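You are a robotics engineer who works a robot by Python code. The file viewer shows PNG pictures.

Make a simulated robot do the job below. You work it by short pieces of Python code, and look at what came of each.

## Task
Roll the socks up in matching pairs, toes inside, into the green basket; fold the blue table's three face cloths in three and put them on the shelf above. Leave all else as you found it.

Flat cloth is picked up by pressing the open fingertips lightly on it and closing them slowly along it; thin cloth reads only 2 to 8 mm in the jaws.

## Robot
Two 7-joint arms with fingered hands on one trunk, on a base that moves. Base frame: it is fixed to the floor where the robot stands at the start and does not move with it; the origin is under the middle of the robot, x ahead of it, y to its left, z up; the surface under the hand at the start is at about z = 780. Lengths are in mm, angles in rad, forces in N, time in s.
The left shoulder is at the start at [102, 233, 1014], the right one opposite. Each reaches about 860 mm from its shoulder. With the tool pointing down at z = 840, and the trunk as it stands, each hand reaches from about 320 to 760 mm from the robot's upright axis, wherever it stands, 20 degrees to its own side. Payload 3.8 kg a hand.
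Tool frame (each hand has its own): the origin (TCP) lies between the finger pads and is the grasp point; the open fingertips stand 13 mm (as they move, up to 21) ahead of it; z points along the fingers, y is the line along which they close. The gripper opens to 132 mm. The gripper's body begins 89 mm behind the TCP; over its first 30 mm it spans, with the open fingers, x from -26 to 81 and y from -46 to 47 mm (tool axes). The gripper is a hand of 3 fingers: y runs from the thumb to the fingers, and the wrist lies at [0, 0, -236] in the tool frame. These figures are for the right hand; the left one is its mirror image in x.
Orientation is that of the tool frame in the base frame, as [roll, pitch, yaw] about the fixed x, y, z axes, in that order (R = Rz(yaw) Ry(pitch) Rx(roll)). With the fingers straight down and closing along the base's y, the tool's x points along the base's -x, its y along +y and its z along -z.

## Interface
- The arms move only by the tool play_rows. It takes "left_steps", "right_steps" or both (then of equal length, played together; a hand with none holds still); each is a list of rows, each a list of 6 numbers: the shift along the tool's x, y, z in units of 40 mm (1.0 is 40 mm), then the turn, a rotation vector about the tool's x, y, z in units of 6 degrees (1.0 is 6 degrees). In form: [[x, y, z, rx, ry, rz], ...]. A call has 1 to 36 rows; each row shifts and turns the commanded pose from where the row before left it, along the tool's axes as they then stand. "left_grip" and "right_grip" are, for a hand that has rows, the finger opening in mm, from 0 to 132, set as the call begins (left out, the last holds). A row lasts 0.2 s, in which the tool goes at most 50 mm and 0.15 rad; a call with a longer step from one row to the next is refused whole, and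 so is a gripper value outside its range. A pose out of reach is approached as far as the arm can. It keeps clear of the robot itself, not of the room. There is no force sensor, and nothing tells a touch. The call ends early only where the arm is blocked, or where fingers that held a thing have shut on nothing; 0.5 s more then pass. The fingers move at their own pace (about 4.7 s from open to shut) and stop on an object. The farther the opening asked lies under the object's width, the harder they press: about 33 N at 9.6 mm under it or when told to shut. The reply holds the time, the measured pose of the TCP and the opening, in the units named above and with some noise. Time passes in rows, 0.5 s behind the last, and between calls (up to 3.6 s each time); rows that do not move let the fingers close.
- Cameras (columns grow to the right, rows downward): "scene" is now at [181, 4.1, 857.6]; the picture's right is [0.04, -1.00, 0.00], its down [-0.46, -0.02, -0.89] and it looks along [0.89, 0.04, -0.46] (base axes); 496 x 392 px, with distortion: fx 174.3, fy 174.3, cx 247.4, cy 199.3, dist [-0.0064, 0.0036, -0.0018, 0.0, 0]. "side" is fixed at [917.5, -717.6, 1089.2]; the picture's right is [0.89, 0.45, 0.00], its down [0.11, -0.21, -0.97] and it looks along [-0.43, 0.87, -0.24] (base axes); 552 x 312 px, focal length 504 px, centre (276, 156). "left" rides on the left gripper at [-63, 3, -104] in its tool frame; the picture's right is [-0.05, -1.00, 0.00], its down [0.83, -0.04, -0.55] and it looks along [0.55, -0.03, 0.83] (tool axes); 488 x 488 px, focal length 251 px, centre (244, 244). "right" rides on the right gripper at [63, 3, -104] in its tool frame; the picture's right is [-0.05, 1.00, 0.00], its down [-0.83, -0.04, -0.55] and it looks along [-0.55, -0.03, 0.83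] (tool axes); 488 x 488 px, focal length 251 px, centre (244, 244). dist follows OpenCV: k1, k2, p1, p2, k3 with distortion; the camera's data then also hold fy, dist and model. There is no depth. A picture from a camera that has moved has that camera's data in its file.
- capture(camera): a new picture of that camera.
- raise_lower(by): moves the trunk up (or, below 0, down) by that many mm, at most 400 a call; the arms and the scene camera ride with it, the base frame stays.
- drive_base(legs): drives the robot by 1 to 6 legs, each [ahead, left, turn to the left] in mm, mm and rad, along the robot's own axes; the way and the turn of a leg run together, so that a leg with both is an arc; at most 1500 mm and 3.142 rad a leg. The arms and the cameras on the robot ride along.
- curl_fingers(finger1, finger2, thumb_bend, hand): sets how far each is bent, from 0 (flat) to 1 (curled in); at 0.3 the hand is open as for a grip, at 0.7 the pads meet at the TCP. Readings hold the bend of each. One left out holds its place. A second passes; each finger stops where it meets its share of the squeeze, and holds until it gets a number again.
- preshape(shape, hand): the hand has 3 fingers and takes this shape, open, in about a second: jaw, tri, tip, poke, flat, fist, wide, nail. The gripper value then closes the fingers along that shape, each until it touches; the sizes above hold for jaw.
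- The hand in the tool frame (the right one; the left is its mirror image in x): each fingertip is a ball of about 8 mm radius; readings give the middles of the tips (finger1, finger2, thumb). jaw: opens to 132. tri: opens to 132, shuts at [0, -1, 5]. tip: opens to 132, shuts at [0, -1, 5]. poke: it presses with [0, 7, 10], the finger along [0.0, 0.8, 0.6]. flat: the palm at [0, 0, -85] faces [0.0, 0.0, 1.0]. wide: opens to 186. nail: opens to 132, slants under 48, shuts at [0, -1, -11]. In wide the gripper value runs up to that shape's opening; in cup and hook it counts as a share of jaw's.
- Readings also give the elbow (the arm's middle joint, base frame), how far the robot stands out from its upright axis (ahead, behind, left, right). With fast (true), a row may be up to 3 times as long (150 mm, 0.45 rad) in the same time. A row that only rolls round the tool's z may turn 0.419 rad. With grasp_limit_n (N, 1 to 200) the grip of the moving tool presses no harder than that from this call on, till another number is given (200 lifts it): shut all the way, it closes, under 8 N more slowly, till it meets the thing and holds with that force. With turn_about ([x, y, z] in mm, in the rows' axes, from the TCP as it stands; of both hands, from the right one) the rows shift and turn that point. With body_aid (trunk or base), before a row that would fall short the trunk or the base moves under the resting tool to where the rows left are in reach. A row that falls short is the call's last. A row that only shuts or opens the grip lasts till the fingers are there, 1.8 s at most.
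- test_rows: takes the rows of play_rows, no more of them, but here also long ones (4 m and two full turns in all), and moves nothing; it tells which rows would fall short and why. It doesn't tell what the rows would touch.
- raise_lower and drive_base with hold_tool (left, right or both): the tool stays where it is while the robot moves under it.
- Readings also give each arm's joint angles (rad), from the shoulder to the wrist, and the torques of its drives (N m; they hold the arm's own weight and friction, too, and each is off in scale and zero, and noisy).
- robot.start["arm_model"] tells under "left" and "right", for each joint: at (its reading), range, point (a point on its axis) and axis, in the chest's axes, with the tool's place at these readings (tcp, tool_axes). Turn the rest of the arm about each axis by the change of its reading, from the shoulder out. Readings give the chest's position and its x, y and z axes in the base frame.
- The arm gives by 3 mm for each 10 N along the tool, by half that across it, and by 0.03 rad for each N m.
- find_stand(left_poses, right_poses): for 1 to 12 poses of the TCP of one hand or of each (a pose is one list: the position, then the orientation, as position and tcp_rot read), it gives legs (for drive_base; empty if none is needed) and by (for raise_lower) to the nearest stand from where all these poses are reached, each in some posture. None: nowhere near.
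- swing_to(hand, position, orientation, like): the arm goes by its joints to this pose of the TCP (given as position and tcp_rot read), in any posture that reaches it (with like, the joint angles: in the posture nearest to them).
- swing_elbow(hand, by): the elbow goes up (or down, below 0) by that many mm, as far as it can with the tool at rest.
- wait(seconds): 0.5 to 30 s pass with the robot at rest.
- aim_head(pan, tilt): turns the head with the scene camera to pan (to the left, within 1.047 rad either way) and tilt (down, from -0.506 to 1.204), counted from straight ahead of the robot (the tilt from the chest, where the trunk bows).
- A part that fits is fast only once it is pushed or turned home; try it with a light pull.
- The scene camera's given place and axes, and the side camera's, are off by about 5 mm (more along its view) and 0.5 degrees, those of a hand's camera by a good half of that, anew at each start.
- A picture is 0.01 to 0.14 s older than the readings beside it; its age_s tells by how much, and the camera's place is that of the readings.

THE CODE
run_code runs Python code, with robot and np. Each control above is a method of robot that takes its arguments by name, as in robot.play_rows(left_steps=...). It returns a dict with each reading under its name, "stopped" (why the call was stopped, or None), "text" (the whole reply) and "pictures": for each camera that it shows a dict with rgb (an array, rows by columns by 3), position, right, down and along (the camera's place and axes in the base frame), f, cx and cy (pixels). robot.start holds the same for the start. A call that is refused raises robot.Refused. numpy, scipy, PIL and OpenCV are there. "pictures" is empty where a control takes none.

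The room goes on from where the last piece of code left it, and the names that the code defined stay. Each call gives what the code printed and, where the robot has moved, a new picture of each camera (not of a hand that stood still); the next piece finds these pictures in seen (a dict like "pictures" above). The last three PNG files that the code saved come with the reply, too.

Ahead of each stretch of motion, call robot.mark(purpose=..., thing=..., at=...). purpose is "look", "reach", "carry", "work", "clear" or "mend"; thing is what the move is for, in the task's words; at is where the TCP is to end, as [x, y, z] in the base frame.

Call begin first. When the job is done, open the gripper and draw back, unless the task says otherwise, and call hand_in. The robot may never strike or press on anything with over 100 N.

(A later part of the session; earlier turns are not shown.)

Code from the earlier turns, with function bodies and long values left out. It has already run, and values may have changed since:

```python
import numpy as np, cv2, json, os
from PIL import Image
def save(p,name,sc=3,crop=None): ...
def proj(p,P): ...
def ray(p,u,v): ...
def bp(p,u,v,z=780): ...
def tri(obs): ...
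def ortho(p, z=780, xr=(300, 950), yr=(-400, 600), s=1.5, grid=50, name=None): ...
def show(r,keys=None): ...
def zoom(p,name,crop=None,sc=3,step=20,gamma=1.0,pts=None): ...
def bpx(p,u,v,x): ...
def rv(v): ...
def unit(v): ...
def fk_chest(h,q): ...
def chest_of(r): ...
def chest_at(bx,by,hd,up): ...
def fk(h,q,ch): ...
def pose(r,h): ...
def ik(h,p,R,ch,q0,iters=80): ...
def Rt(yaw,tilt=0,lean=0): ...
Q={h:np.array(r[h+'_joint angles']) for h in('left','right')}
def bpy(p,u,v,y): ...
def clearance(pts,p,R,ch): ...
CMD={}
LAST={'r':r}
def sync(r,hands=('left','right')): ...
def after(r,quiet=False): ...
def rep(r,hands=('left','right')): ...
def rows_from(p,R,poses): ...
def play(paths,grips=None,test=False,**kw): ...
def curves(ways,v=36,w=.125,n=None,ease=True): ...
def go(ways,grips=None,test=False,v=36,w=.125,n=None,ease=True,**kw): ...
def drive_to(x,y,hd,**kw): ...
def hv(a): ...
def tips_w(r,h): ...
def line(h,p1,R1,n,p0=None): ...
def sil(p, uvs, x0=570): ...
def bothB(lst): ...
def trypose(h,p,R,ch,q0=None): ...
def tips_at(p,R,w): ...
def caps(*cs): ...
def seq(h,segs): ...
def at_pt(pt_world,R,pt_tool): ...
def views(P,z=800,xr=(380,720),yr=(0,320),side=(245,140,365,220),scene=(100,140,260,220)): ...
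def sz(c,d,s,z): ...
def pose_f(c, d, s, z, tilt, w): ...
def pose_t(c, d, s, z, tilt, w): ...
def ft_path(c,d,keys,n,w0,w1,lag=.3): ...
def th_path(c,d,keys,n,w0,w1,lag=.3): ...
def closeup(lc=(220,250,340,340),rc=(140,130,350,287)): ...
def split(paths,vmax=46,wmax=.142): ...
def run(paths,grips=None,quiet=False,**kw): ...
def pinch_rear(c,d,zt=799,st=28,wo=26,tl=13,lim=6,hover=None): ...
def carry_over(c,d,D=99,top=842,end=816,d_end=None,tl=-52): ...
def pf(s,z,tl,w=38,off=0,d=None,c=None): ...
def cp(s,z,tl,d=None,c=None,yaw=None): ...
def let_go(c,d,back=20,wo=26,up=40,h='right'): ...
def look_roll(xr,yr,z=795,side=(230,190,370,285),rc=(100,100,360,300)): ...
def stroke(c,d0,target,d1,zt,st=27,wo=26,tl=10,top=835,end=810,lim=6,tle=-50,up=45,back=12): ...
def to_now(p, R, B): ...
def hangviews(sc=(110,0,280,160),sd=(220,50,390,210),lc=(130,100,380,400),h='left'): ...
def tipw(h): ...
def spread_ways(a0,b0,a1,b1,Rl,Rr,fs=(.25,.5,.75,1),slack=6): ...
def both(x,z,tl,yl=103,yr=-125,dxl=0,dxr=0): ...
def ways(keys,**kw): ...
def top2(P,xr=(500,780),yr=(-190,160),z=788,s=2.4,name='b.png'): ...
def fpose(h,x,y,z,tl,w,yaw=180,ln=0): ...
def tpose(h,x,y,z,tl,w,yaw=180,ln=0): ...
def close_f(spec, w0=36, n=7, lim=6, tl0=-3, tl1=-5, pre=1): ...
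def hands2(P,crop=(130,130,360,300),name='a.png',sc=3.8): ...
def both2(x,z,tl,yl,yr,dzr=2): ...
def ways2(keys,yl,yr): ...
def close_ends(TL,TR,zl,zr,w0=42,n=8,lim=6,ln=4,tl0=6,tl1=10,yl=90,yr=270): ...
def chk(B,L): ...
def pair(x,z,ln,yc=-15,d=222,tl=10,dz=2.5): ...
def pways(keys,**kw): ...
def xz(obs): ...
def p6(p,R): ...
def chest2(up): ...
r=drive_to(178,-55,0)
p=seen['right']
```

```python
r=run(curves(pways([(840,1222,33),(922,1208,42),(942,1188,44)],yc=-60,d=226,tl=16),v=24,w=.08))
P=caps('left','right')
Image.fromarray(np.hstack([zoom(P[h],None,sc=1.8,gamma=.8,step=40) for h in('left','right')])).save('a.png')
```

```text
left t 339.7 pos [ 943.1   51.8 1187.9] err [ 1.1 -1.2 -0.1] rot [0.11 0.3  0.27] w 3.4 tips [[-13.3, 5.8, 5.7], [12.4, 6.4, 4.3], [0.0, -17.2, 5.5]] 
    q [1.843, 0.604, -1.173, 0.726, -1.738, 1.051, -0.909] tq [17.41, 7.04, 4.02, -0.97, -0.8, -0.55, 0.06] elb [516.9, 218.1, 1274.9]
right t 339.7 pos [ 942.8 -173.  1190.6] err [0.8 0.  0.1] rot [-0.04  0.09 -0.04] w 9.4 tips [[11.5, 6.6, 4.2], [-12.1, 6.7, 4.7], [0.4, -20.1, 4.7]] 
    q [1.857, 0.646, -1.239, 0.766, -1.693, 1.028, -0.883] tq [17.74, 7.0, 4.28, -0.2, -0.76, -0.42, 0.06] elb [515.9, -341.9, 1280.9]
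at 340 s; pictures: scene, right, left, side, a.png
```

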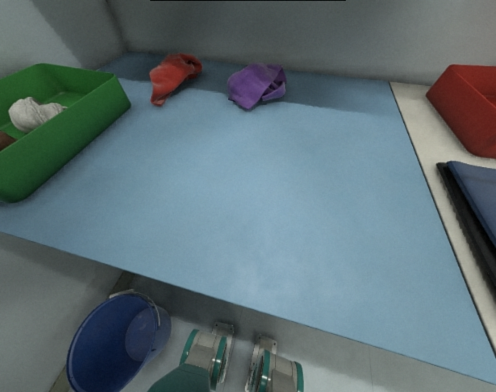

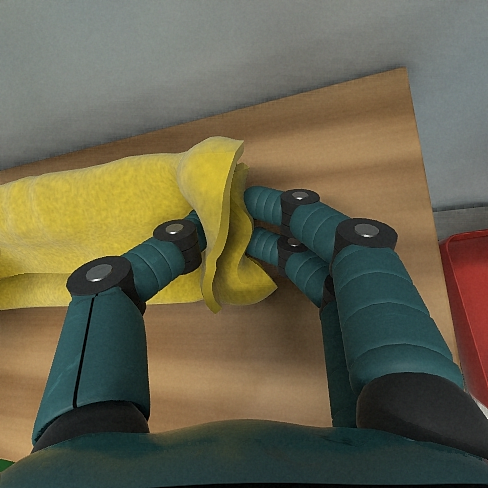

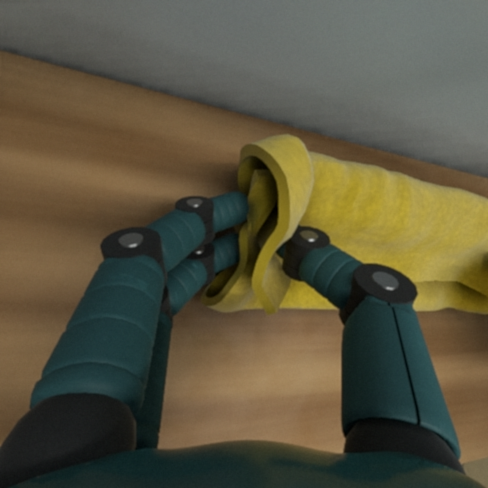

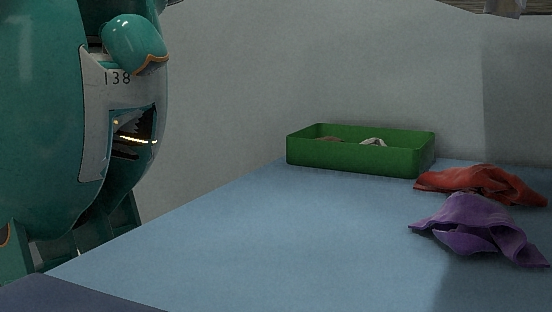

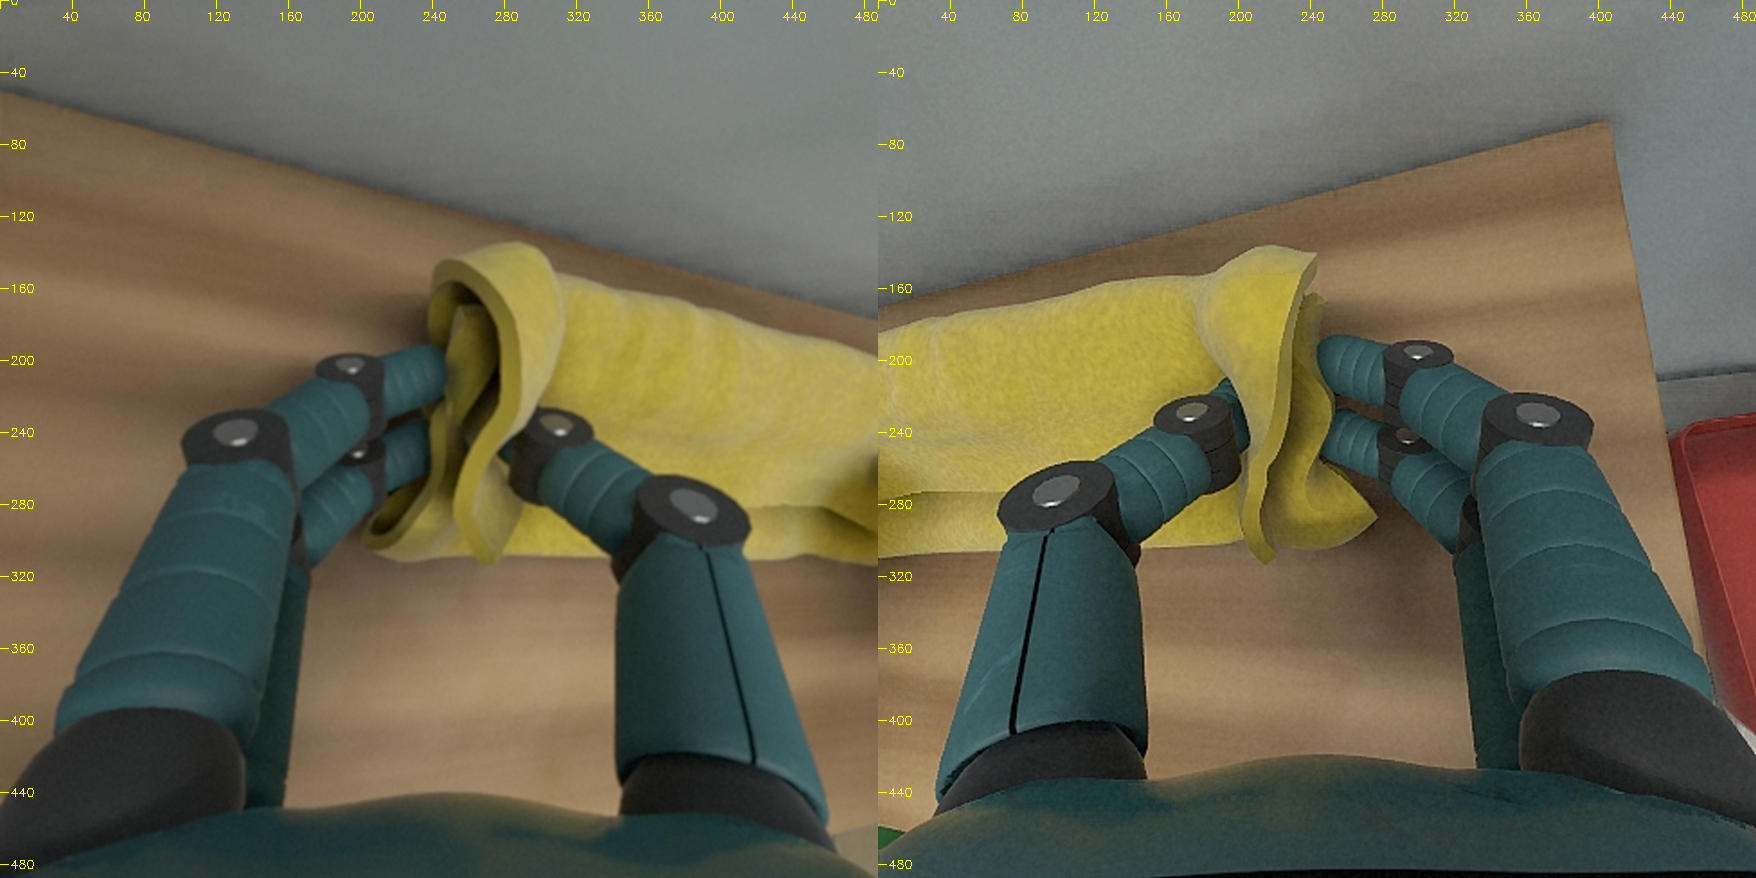

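```python
print([np.round(bp(P['right'],u,v,1145)) for u,v in [(406,67),(433,210),(20,165)]],[np.round(bp(P['left'],u,v,1145)) for u,v in [(5,52),(480,175)]])
r=run(curves(pways([(951,1178,44),(956,1170,44)],yc=-60,d=230,tl=16),v=6,w=.08))
print(tips_w(r,'left'),tips_w(r,'right'))
P=caps('left','right')
Image.fromarray(np.hstack([zoom(P[h],None,sc=1.8,gamma=.8,step=40) for h in('left','right')])).save('a.png')
```

```text
[array([1048., -267., 1145.]), array([ 956., -267., 1145.]), array([1052.,   83., 1145.])] [array([1043.,  183., 1145.]), array([1040., -215., 1145.])]
left t 341.3 pos [ 956.5   53.3 1170. ] err [ 0.5 -1.7 -0. ] rot [0.11 0.2  0.31] w 3.2 tips [[-12.1, 5.3, 4.4], [12.0, 4.5, 5.0], [0.0, -17.2, 5.5]] 
    q [1.827, 0.546, -1.166, 0.609, -1.724, 1.012, -0.984] tq [17.3, 7.64, 3.62, -0.97, -0.8, -0.48, 0.06] elb [519.9, 202.1, 1264.9]
right t 341.3 pos [ 957.  -175.1 1173. ] err [ 1.  -0.1  0.5] rot [0.06 0.13 0.03] w 9.4 tips [[11.5, 6.6, 4.2], [-11.8, 6.0, 4.0], [0.4, -20.1, 4.7]] 
    q [1.838, 0.59, -1.23, 0.651, -1.677, 0.991, -0.958] tq [17.09, 6.46, 3.23, -0.65, -0.74, -0.05, -0.03] elb [519.9, -327.1, 1270.1]
[[ 968.31   59.76 1173.57]
 [ 951.32   54.4  1157.3 ]
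 [ 960.22   35.65 1170.89]] [[ 968.18 -182.82 1175.97]
 [ 951.32 -177.8  1160.69]
 [ 960.55 -154.93 1175.59]]
at 341 s; pictures: scene, right, left, side, a.png
```

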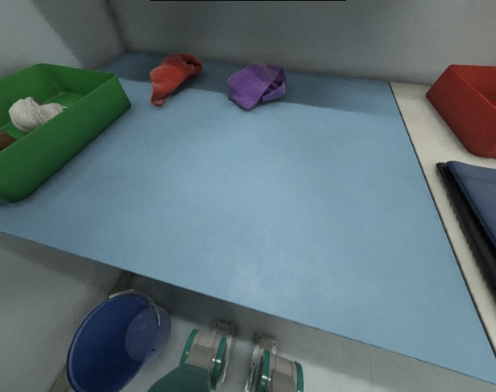

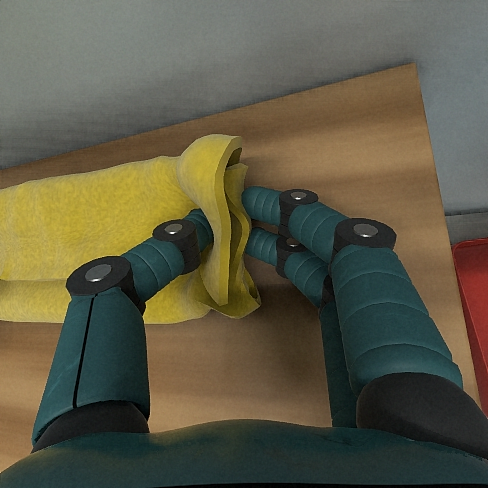

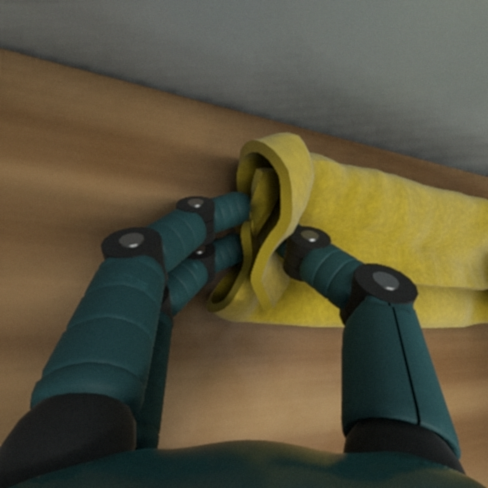

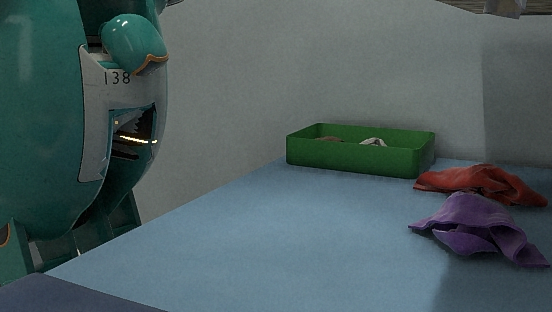

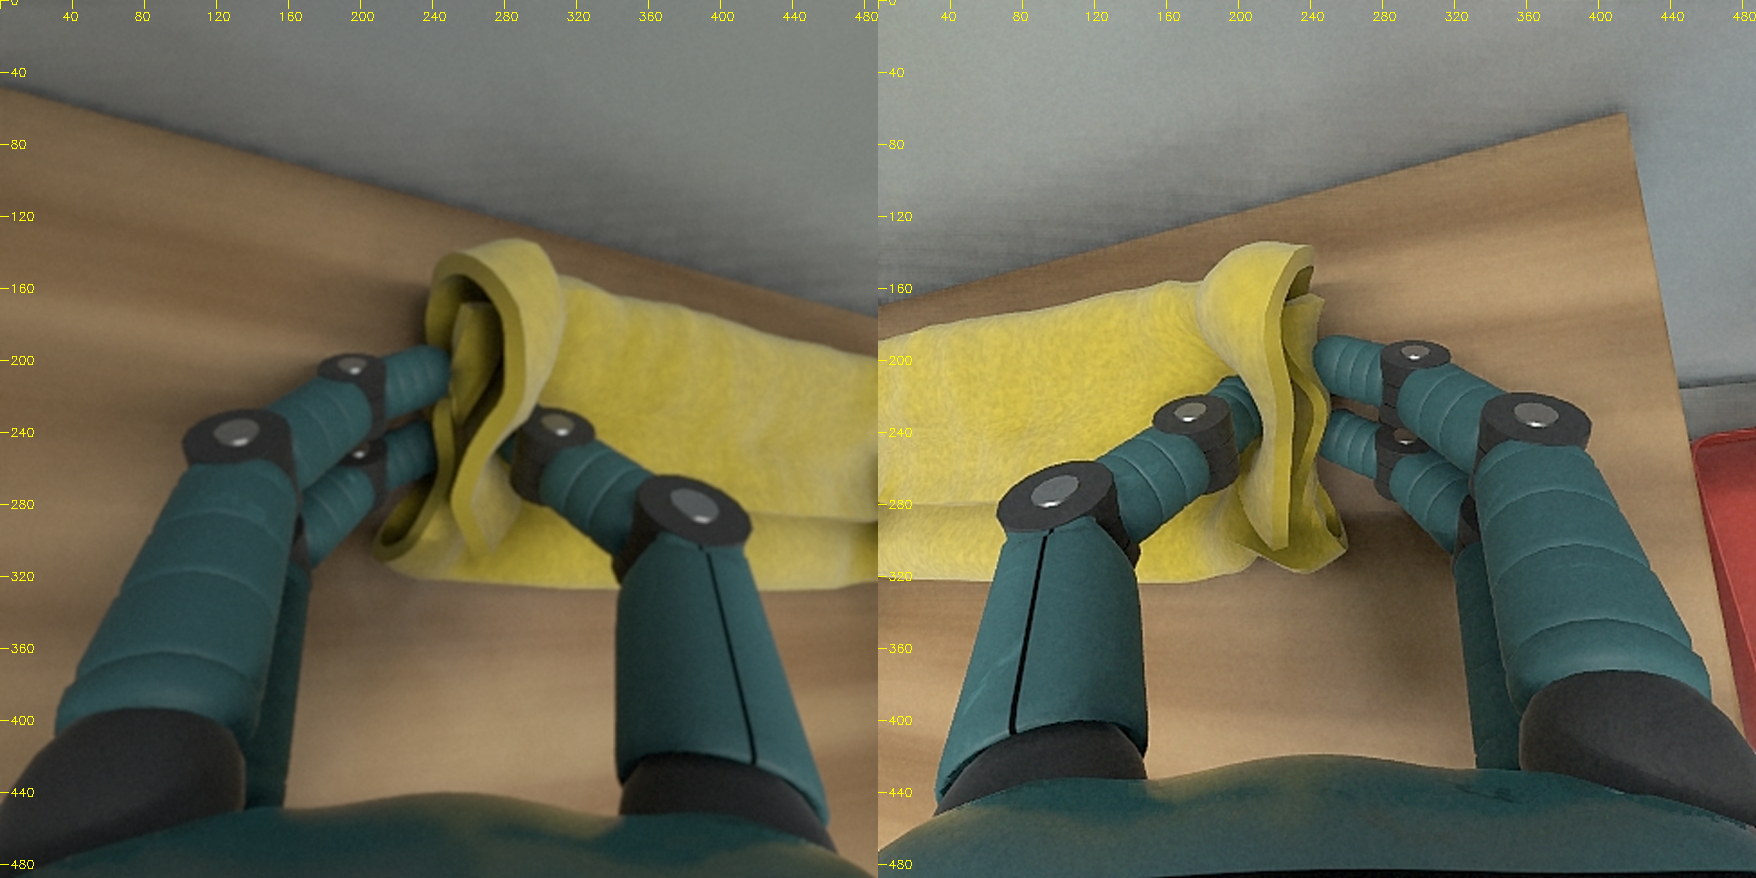

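```python
robot.mark(purpose='clear',thing='folded yellow face cloth on the shelf',at=[900,70,1230])
def open_ends(yc,x,z,y0,ln,tl0,w1=52,dz=2.5,n=9):
    A={'left':[],'right':[]}
    for i in range(n):
        f=(i+1)/n;w=min(w1,6+5.6*(i+1.3));tl=tl0+(4-tl0)*f
        A['left'].append(fpose('left',x,yc+y0+48*f,z+4*f,tl,w,90,ln));A['right'].append(fpose('right',x,yc-y0-48*f,z+dz+4*f,tl,w,270,-ln))
    return A
A=open_ends(-60,959,1166,120,46,16)
keep=dict(CMD)
for h in A: CMD[h]=A[h][-1]
Bq=curves({h:[(CMD[h][0]+[-8,s*3,28],CMD[h][1]),(CMD[h][0]+[-45,s*3,68],Rt(yw,4,s*46))] for h,s,yw in(('left',1,90),('right',-1,270))},v=16,w=.1)
CMD.update(keep)
r=run({h:A[h]+Bq[h] for h in A},{'left':52,'right':52})
P=caps('left','right')
top2(P,xr=(780,1060),yr=(-250,130),z=1155,s=2.2,name='a.png')
```

```text
left t 345.0 pos [ 911.3   77.5 1243.9] err [ 1.11  0.16 -0.14] rot [-0.02  0.14  0.01] w 51.7 tips [[-11.9, 34.7, 4.7], [11.9, 34.0, 4.7], [-0.9, -34.5, 4.2]] 
    q [1.953, 0.709, -1.255, 0.915, -1.822, 1.201, -0.86] tq [17.56, 4.31, 5.39, -1.22, -0.37, -0.63, -0.06] elb [501.0, 240.1, 1314.0]
right t 345.0 pos [ 910.9 -198.2 1246.3] err [ 0.71 -0.86 -0.24] rot [-0.04 -0.19  0.01] w 52.0 tips [[12.2, 33.8, 5.2], [-12.7, 34.0, 4.8], [-0.3, -34.8, 4.0]] 
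    q [1.974, 0.742, -1.312, 0.934, -1.772, 1.18, -0.857] tq [18.17, 3.85, 5.26, -0.45, -0.35, -0.49, -0.1] elb [498.8, -360.9, 1321.2]
at 345 s; pictures: scene, right, left, side, a.png
```

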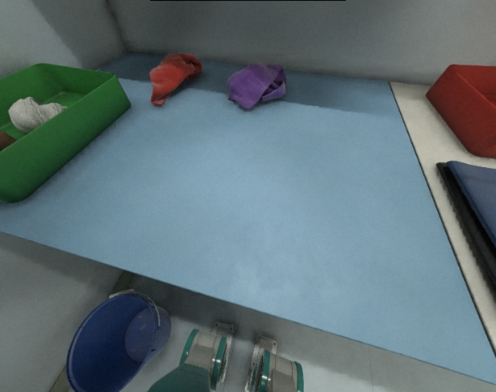

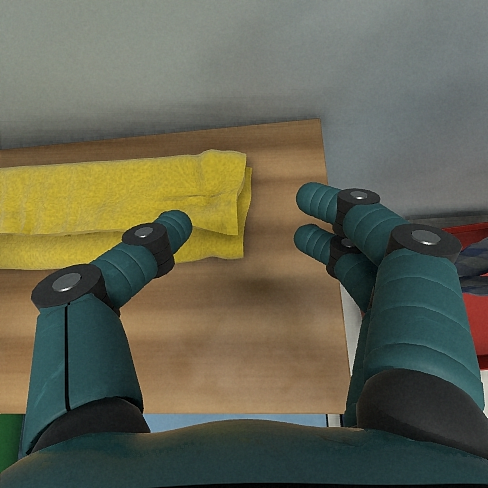

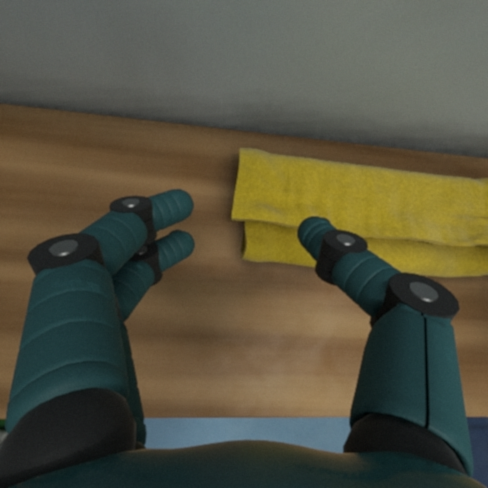

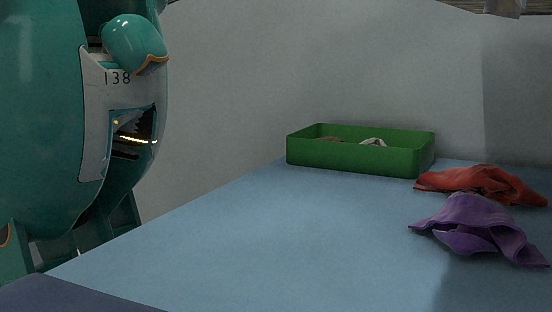

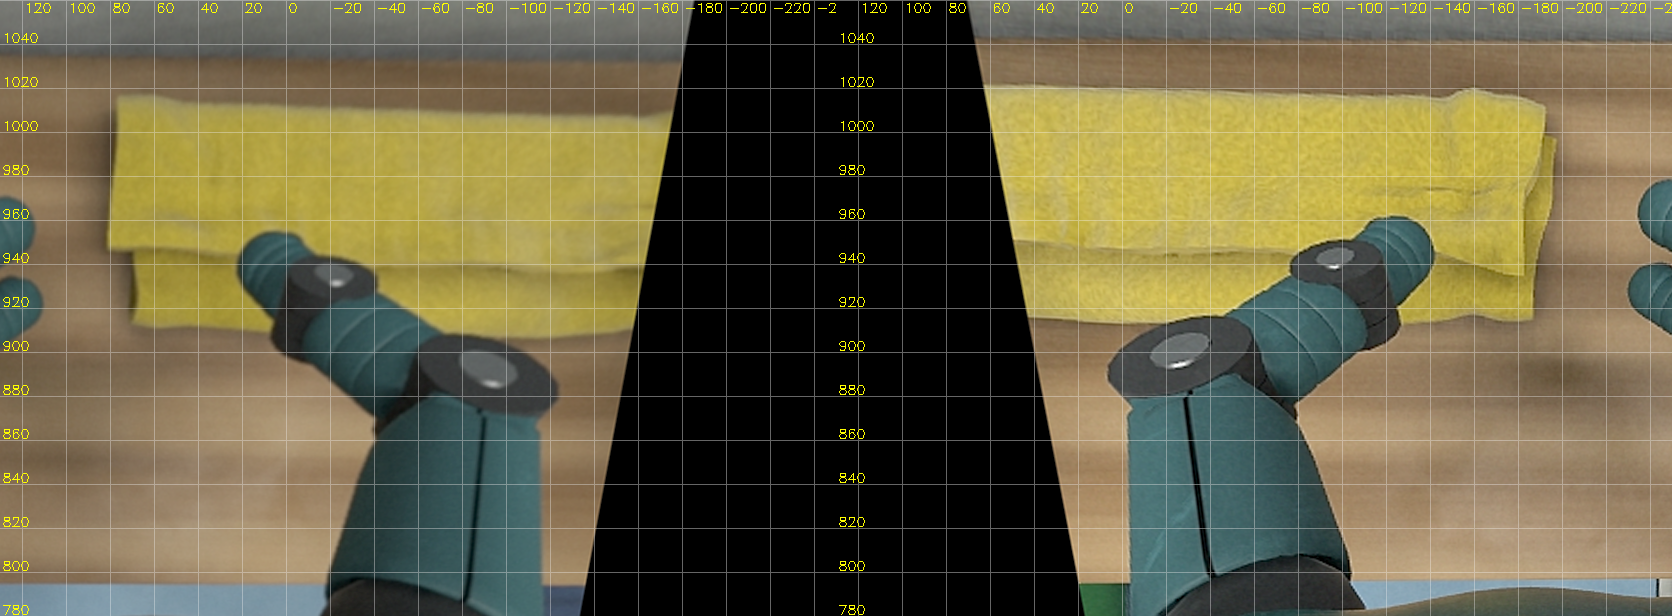

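```python
robot.mark(purpose='reach',thing='purple face cloth (corner)',at=[790,75,800])
W={'left':[((790,85,1235),Rt(90,4,42)),((700,95,1170),Rt(90,2,34)),((690,100,1030),Rt(90,0,30)),((735,100,915),Rt(90,0,30))],
   'right':[((790,-205,1237),Rt(268,4,-40)),((700,-225,1185),Rt(245,2,-20)),((660,-245,1090),Rt(215,0,12)),((640,-250,1010),Rt(190,0,45))]}
r=run(curves(W,v=38,w=.13),{'left':44,'right':60})
r=after(robot.aim_head(pan=0.0,tilt=0.5));sync(r)
P=caps('left','scene','side');U0=P
a=ortho(P['left'],z=795,xr=(740,990),yr=(-30,180),s=4.2,grid=20);Image.fromarray((255*(a/255.)**.55).astype(np.uint8)).save('a.png')
zoom(P['scene'],'b.png',crop=(150,130,270,210),sc=10,gamma=.6)
zoom(P['side'],'c.png',crop=(395,180,552,275),sc=9,gamma=.55);print(P['left']['position'])
```

```text
left t 349.6 pos [735.2  99.6 915.4] err [ 0.2 -0.4  0.4] rot [ 0.07 -0.08 -0.03] w 43.4 tips [[-11.5, 31.3, 4.9], [11.3, 30.4, 5.5], [0.1, -31.0, 3.5]] 
    q [1.487, 0.962, -1.454, 1.82, -2.143, 1.155, -0.229] tq [14.2, 4.99, 7.09, 0.18, -0.58, -0.18, 0.04] elb [476.1, 354.0, 1194.0]
right t 349.6 pos [ 641.5 -251.1 1010.5] err [ 1.5 -1.1  0.5] rot [ 0.07  0.19 -0.13] w 59.3 tips [[11.8, 38.5, 4.9], [-11.8, 38.3, 4.8], [-0.2, -38.9, 4.2]] 
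    q [1.344, 1.297, -1.223, 1.569, -0.74, 1.215, 0.202] tq [13.88, 5.61, 6.89, 0.17, 0.45, 0.01, 0.01] elb [405.0, -549.0, 1210.1]
[ 737.1  103.5 1038.3]
at 351 s; pictures: scene, right, left, side, a.png, b.png, c.png
```

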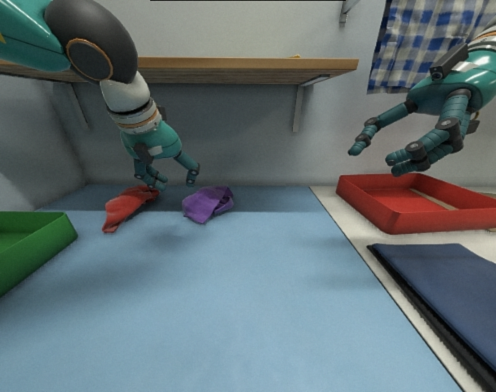

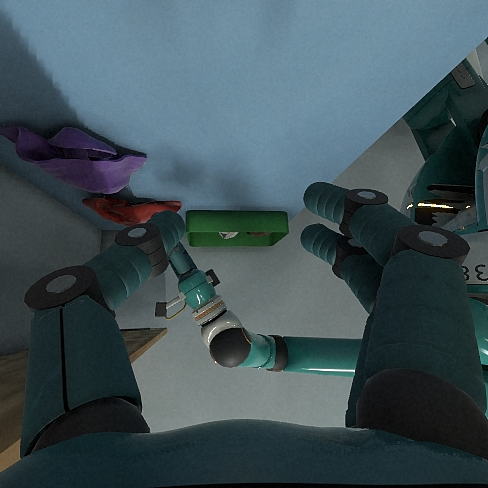

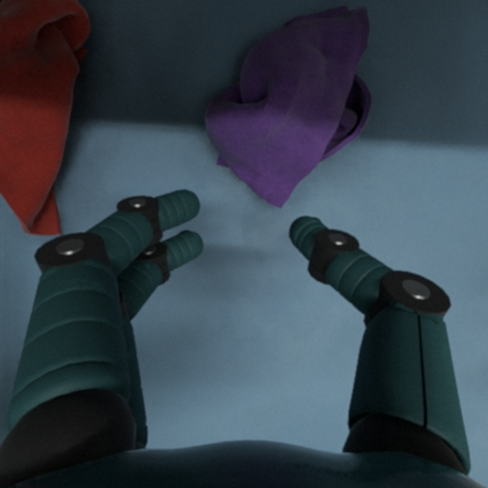

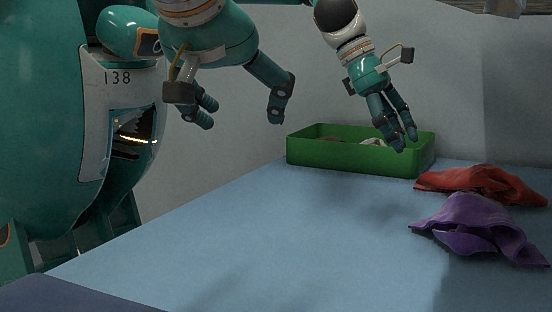

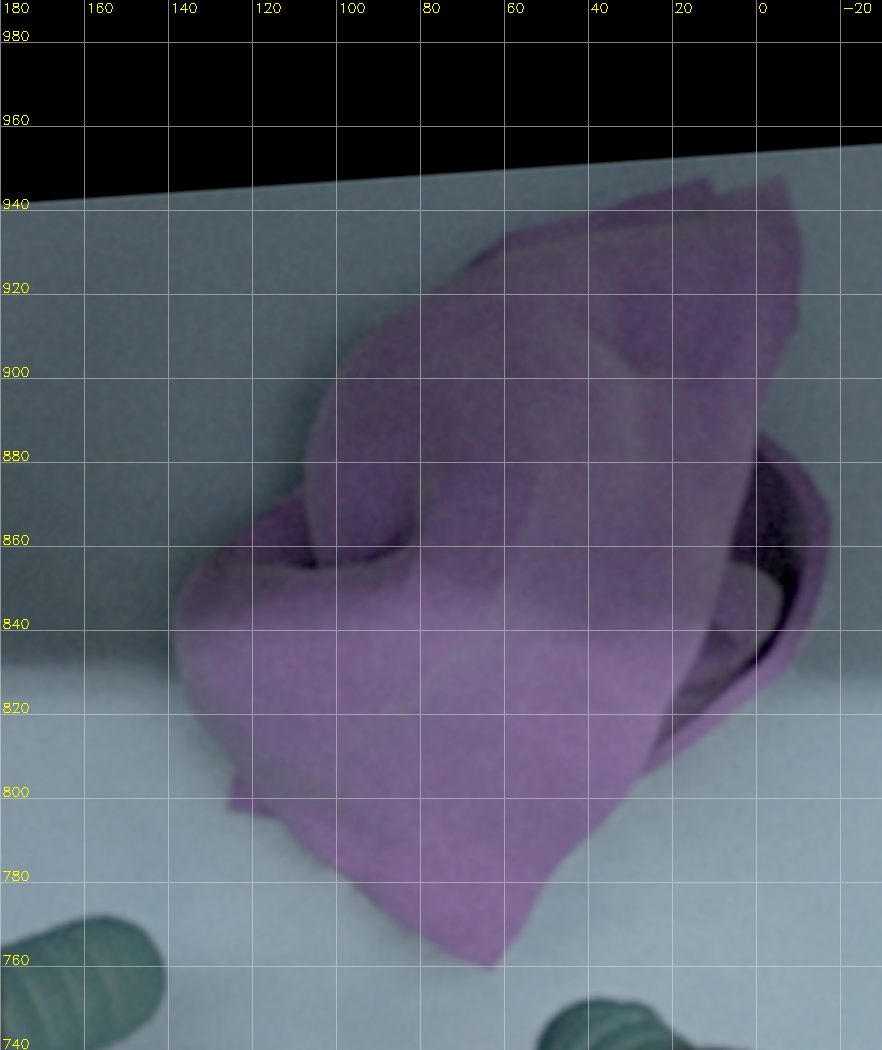

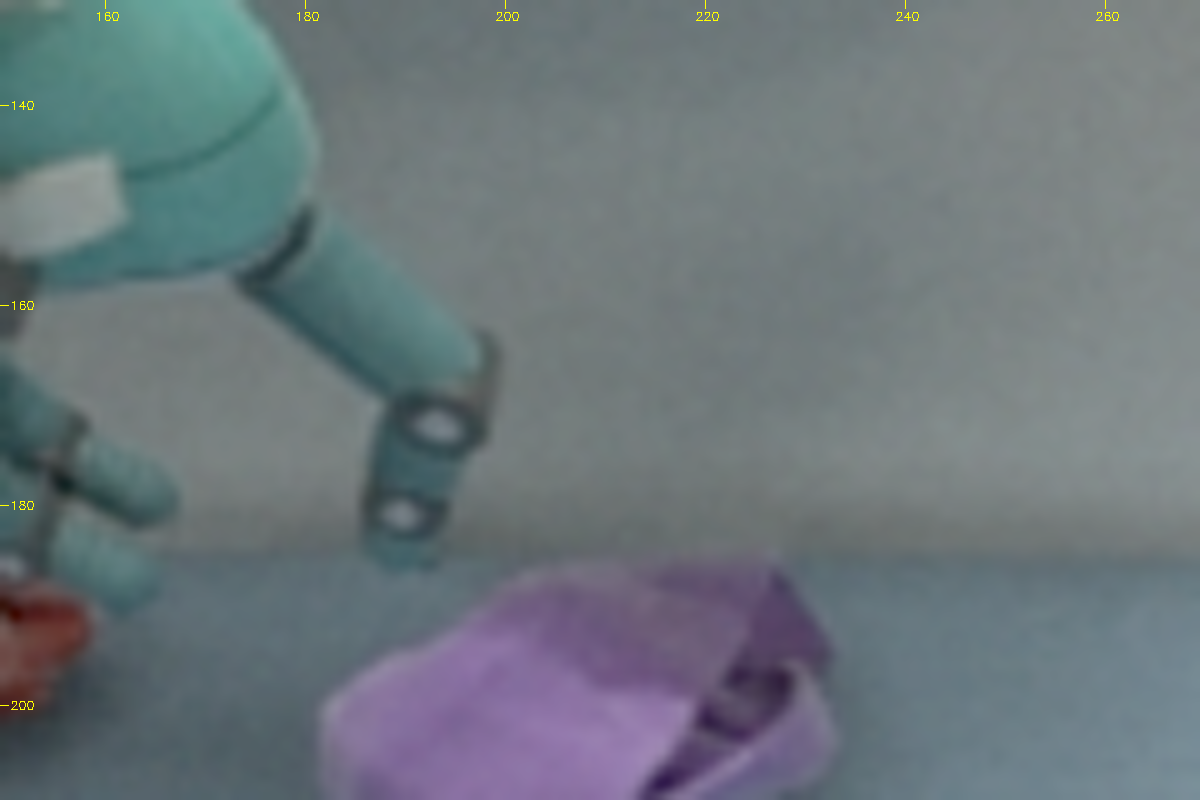

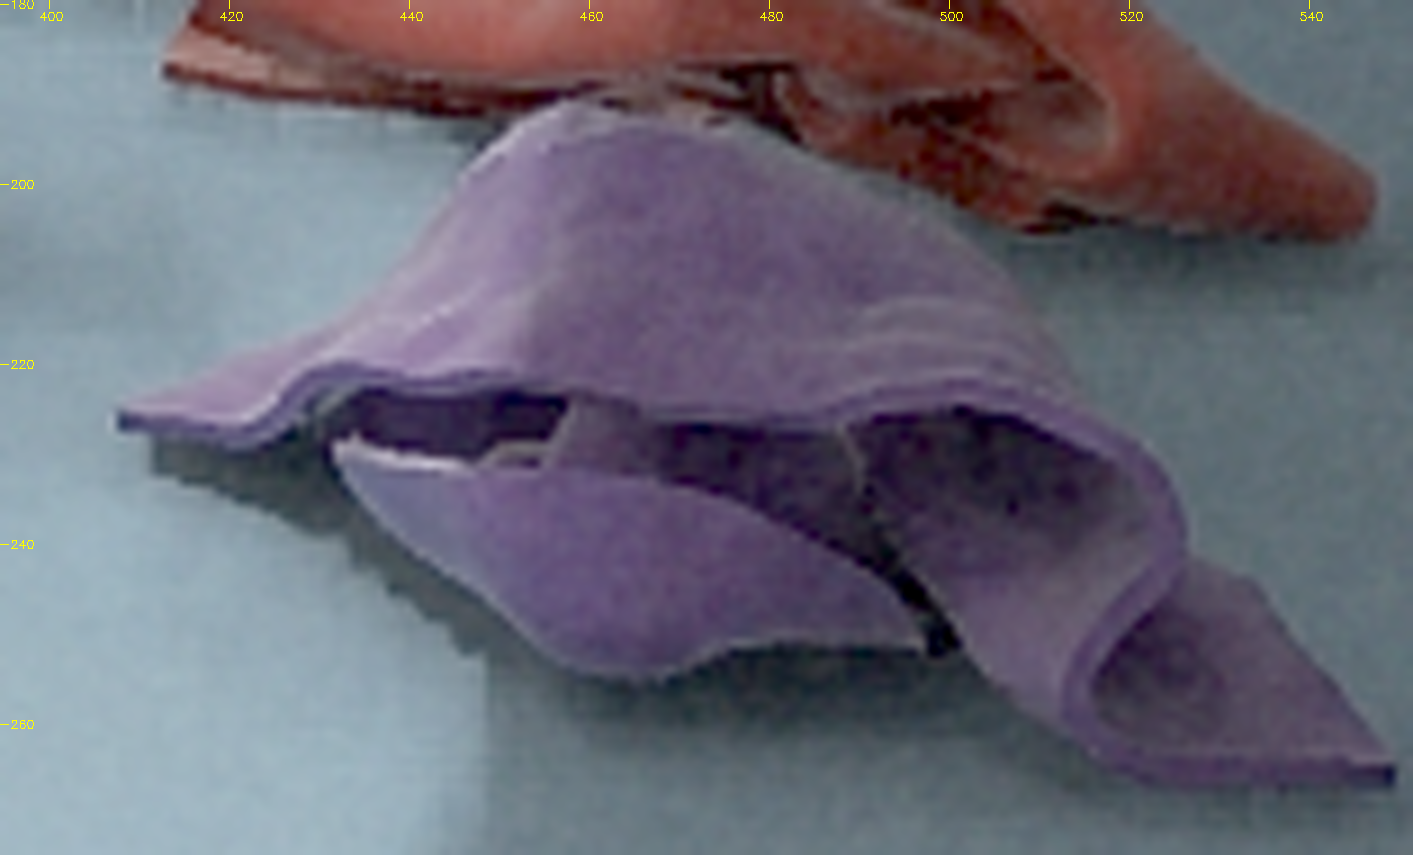

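```python
FP=(780,93)
for ln in (0,2,4,6):
    W={'left':[fpose('left',766,95,860,-2,42,97,12),fpose('left',*FP,812,-3,42,100,ln+1),fpose('left',*FP,787.5,-3,42,100,ln)]}
    Cc=curves(W,v=14,w=.1);t=robot.test_rows(left_steps=rows_from(*CMD['left'],Cc['left']))
    print(ln,t['text'][:120])
    if 'every row is in reach' in t['text']:break
LN=ln+2
W={'left':[fpose('left',766,95,860,-2,42,97,12),fpose('left',*FP,812,-3,42,100,LN+1),fpose('left',*FP,787.5,-3,42,100,LN)]}
r=run(curves(W,v=14,w=.1));print(tips_w(r,'left'))
P=caps('left','side');zoom(P['left'],'a.png',crop=(110,90,400,320),sc=4,gamma=.5);zoom(P['side'],'c.png',crop=(385,180,542,275),sc=9,gamma=.55)
```

```text
0 every row is in reach
left fingertips at the last pose, as now bent (base frame): [[791.0, 97.0, 788.0], [768.0, 92.0, 7
left t 353.9 pos [784.9  64.  793.6] err [ 0.01 -0.17  2.33] rot [ 0.11 -0.13  0.17] w 43.4 tips [[-11.5, 31.3, 4.9], [11.3, 30.4, 5.5], [-0.7, -30.1, 4.2]] 
    q [1.445, 0.304, -1.407, 0.539, -1.642, 1.292, -0.871] tq [14.71, 3.25, 2.66, -0.43, -0.09, -0.22, -0.03] elb [515.8, 165.1, 1112.0]
[[791.03  97.02 790.72]
 [768.74  92.32 789.23]
 [790.84  34.73 787.91]]
at 354 s; pictures: scene, left, side, a.png, c.png
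```

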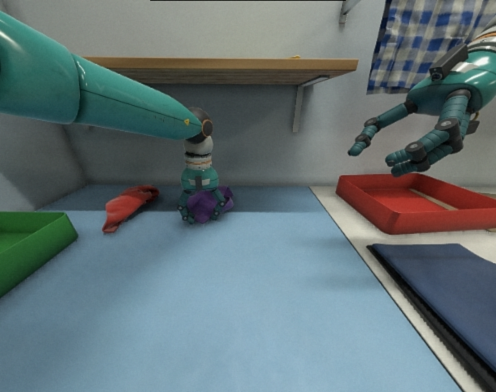

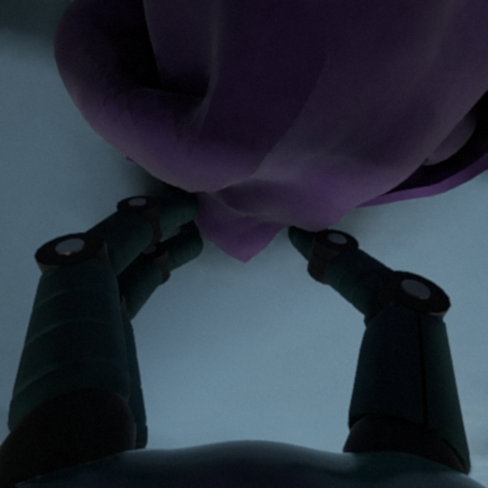

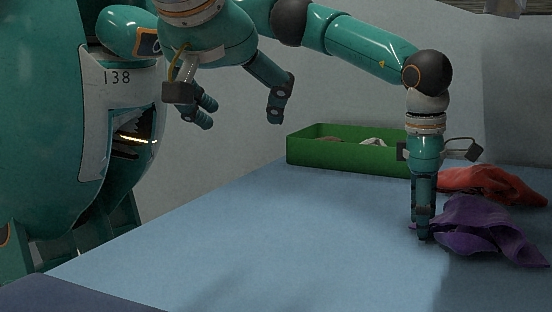

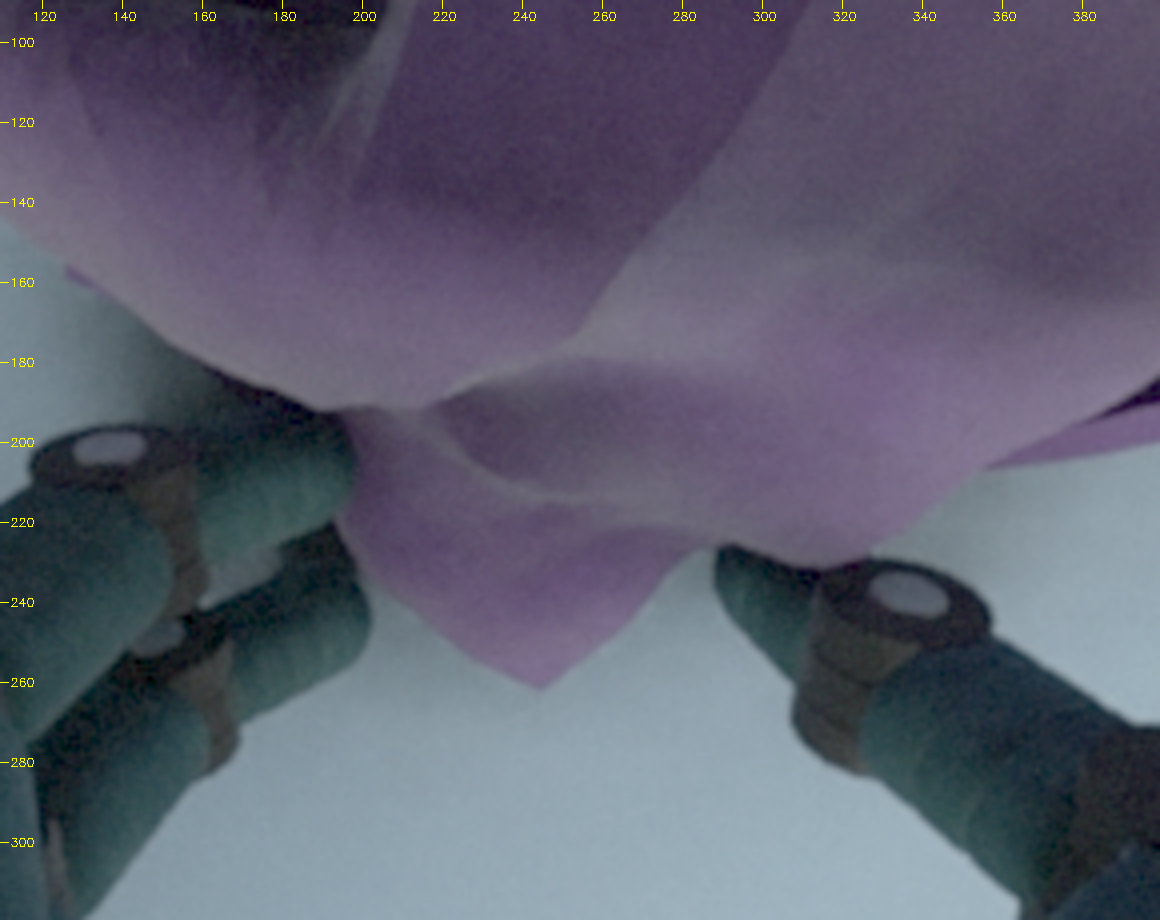

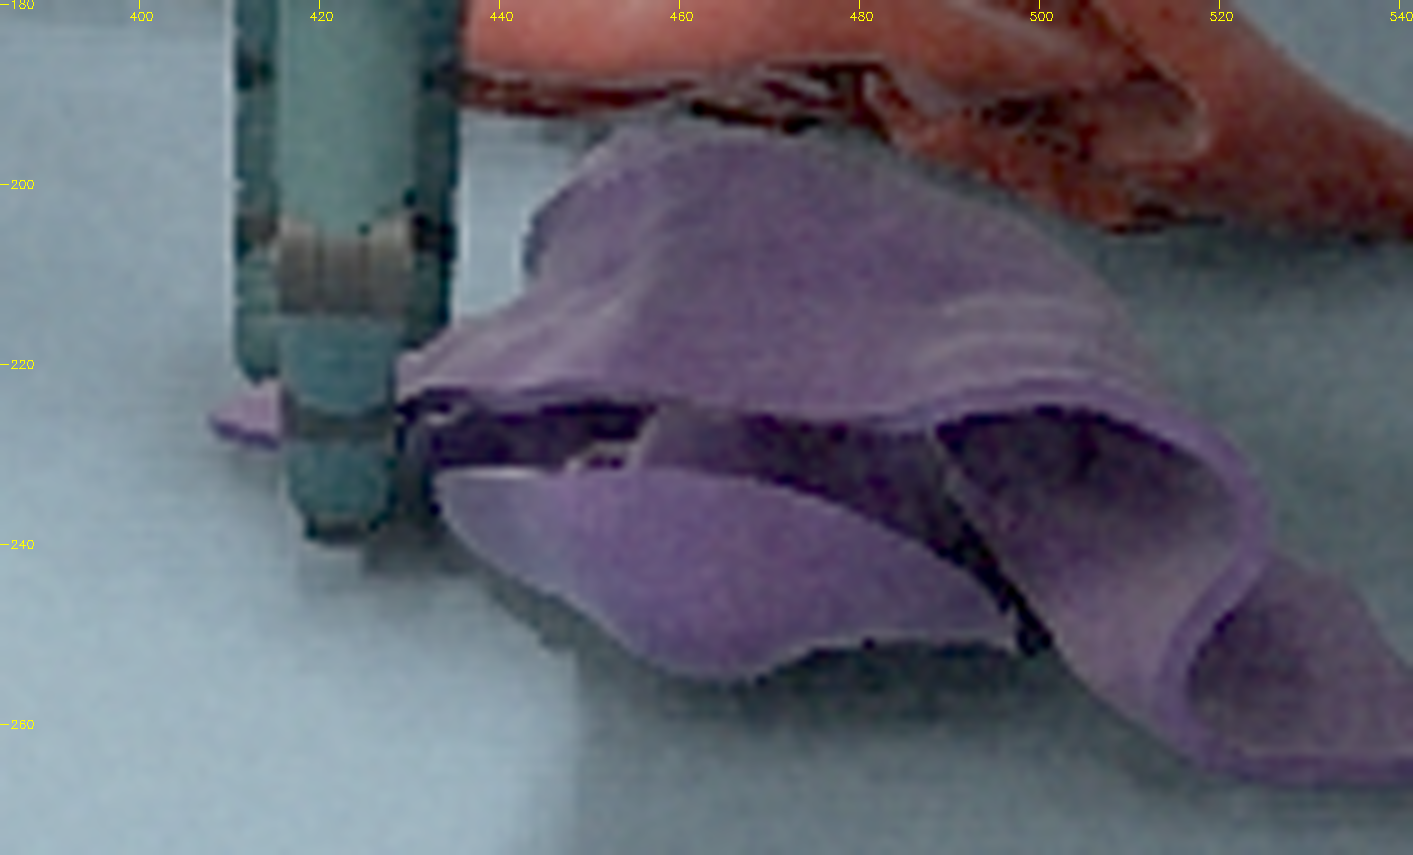

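```python
A=[fpose('left',FP[0]+2.5*(i+1)/8,FP[1]-14*(i+1)/8,788,-3-2*(i+1)/8,max(0,43-5.6*(i+.6)),100,2) for i in range(9)]
r=run({'left':A},{'left':0},grasp_limit_n=8)
P=caps('left');a=zoom(P['left'],None,crop=(130,120,360,320),sc=4,gamma=.5)
robot.mark(purpose='carry',thing='purple face cloth, lifted by a corner to open it out',at=[650,0,1200])
p0,R0=CMD['left'];A=line('left',p0+[-1,0,9],R0,3)
keep=CMD['left'];CMD['left']=A[-1]
Bq=curves({'left':[(p0+[-12,0,28],Rt(99,-3,8)),((738,62,885),Rt(95,0,22))]},v=16,w=.1)['left'];CMD['left']=keep
r=run({'left':A+Bq})
P=caps('left','side');b=zoom(P['left'],None,crop=(130,120,360,320),sc=4,gamma=.5);Image.fromarray(np.hstack([a,b])).save('a.png')
zoom(P['side'],'c.png',crop=(350,130,540,275),sc=7,gamma=.55)
```

```text
left t 356.2 pos [785.   69.3 794.7] err [0.9  0.4  2.16] rot [ 0.24 -0.03  0.21] w 0.0 tips [[-11.9, 10.4, 5.2], [11.9, 5.7, 7.4], [0.9, -11.7, 4.9]] 
    q [1.456, 0.283, -1.419, 0.503, -1.651, 1.314, -0.88] tq [15.21, 3.32, 2.77, 0.17, 0.12, -0.39, 0.05] elb [514.9, 158.0, 1113.1]
left t 359.2 pos [738.7  62.  885.3] err [0.7 0.  0.3] rot [-0.12  0.4  -0.07] w 0.0 tips [[-11.7, 7.6, 5.4], [12.3, 4.8, 6.4], [0.9, -11.7, 4.9]] 
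    q [1.529, 0.782, -1.492, 1.602, -1.974, 1.199, -0.227] tq [15.96, 4.75, 6.76, -0.15, -0.33, -0.25, 0.0] elb [504.2, 301.0, 1184.0]
at 359 s; pictures: scene, left, side, a.png, c.png
```

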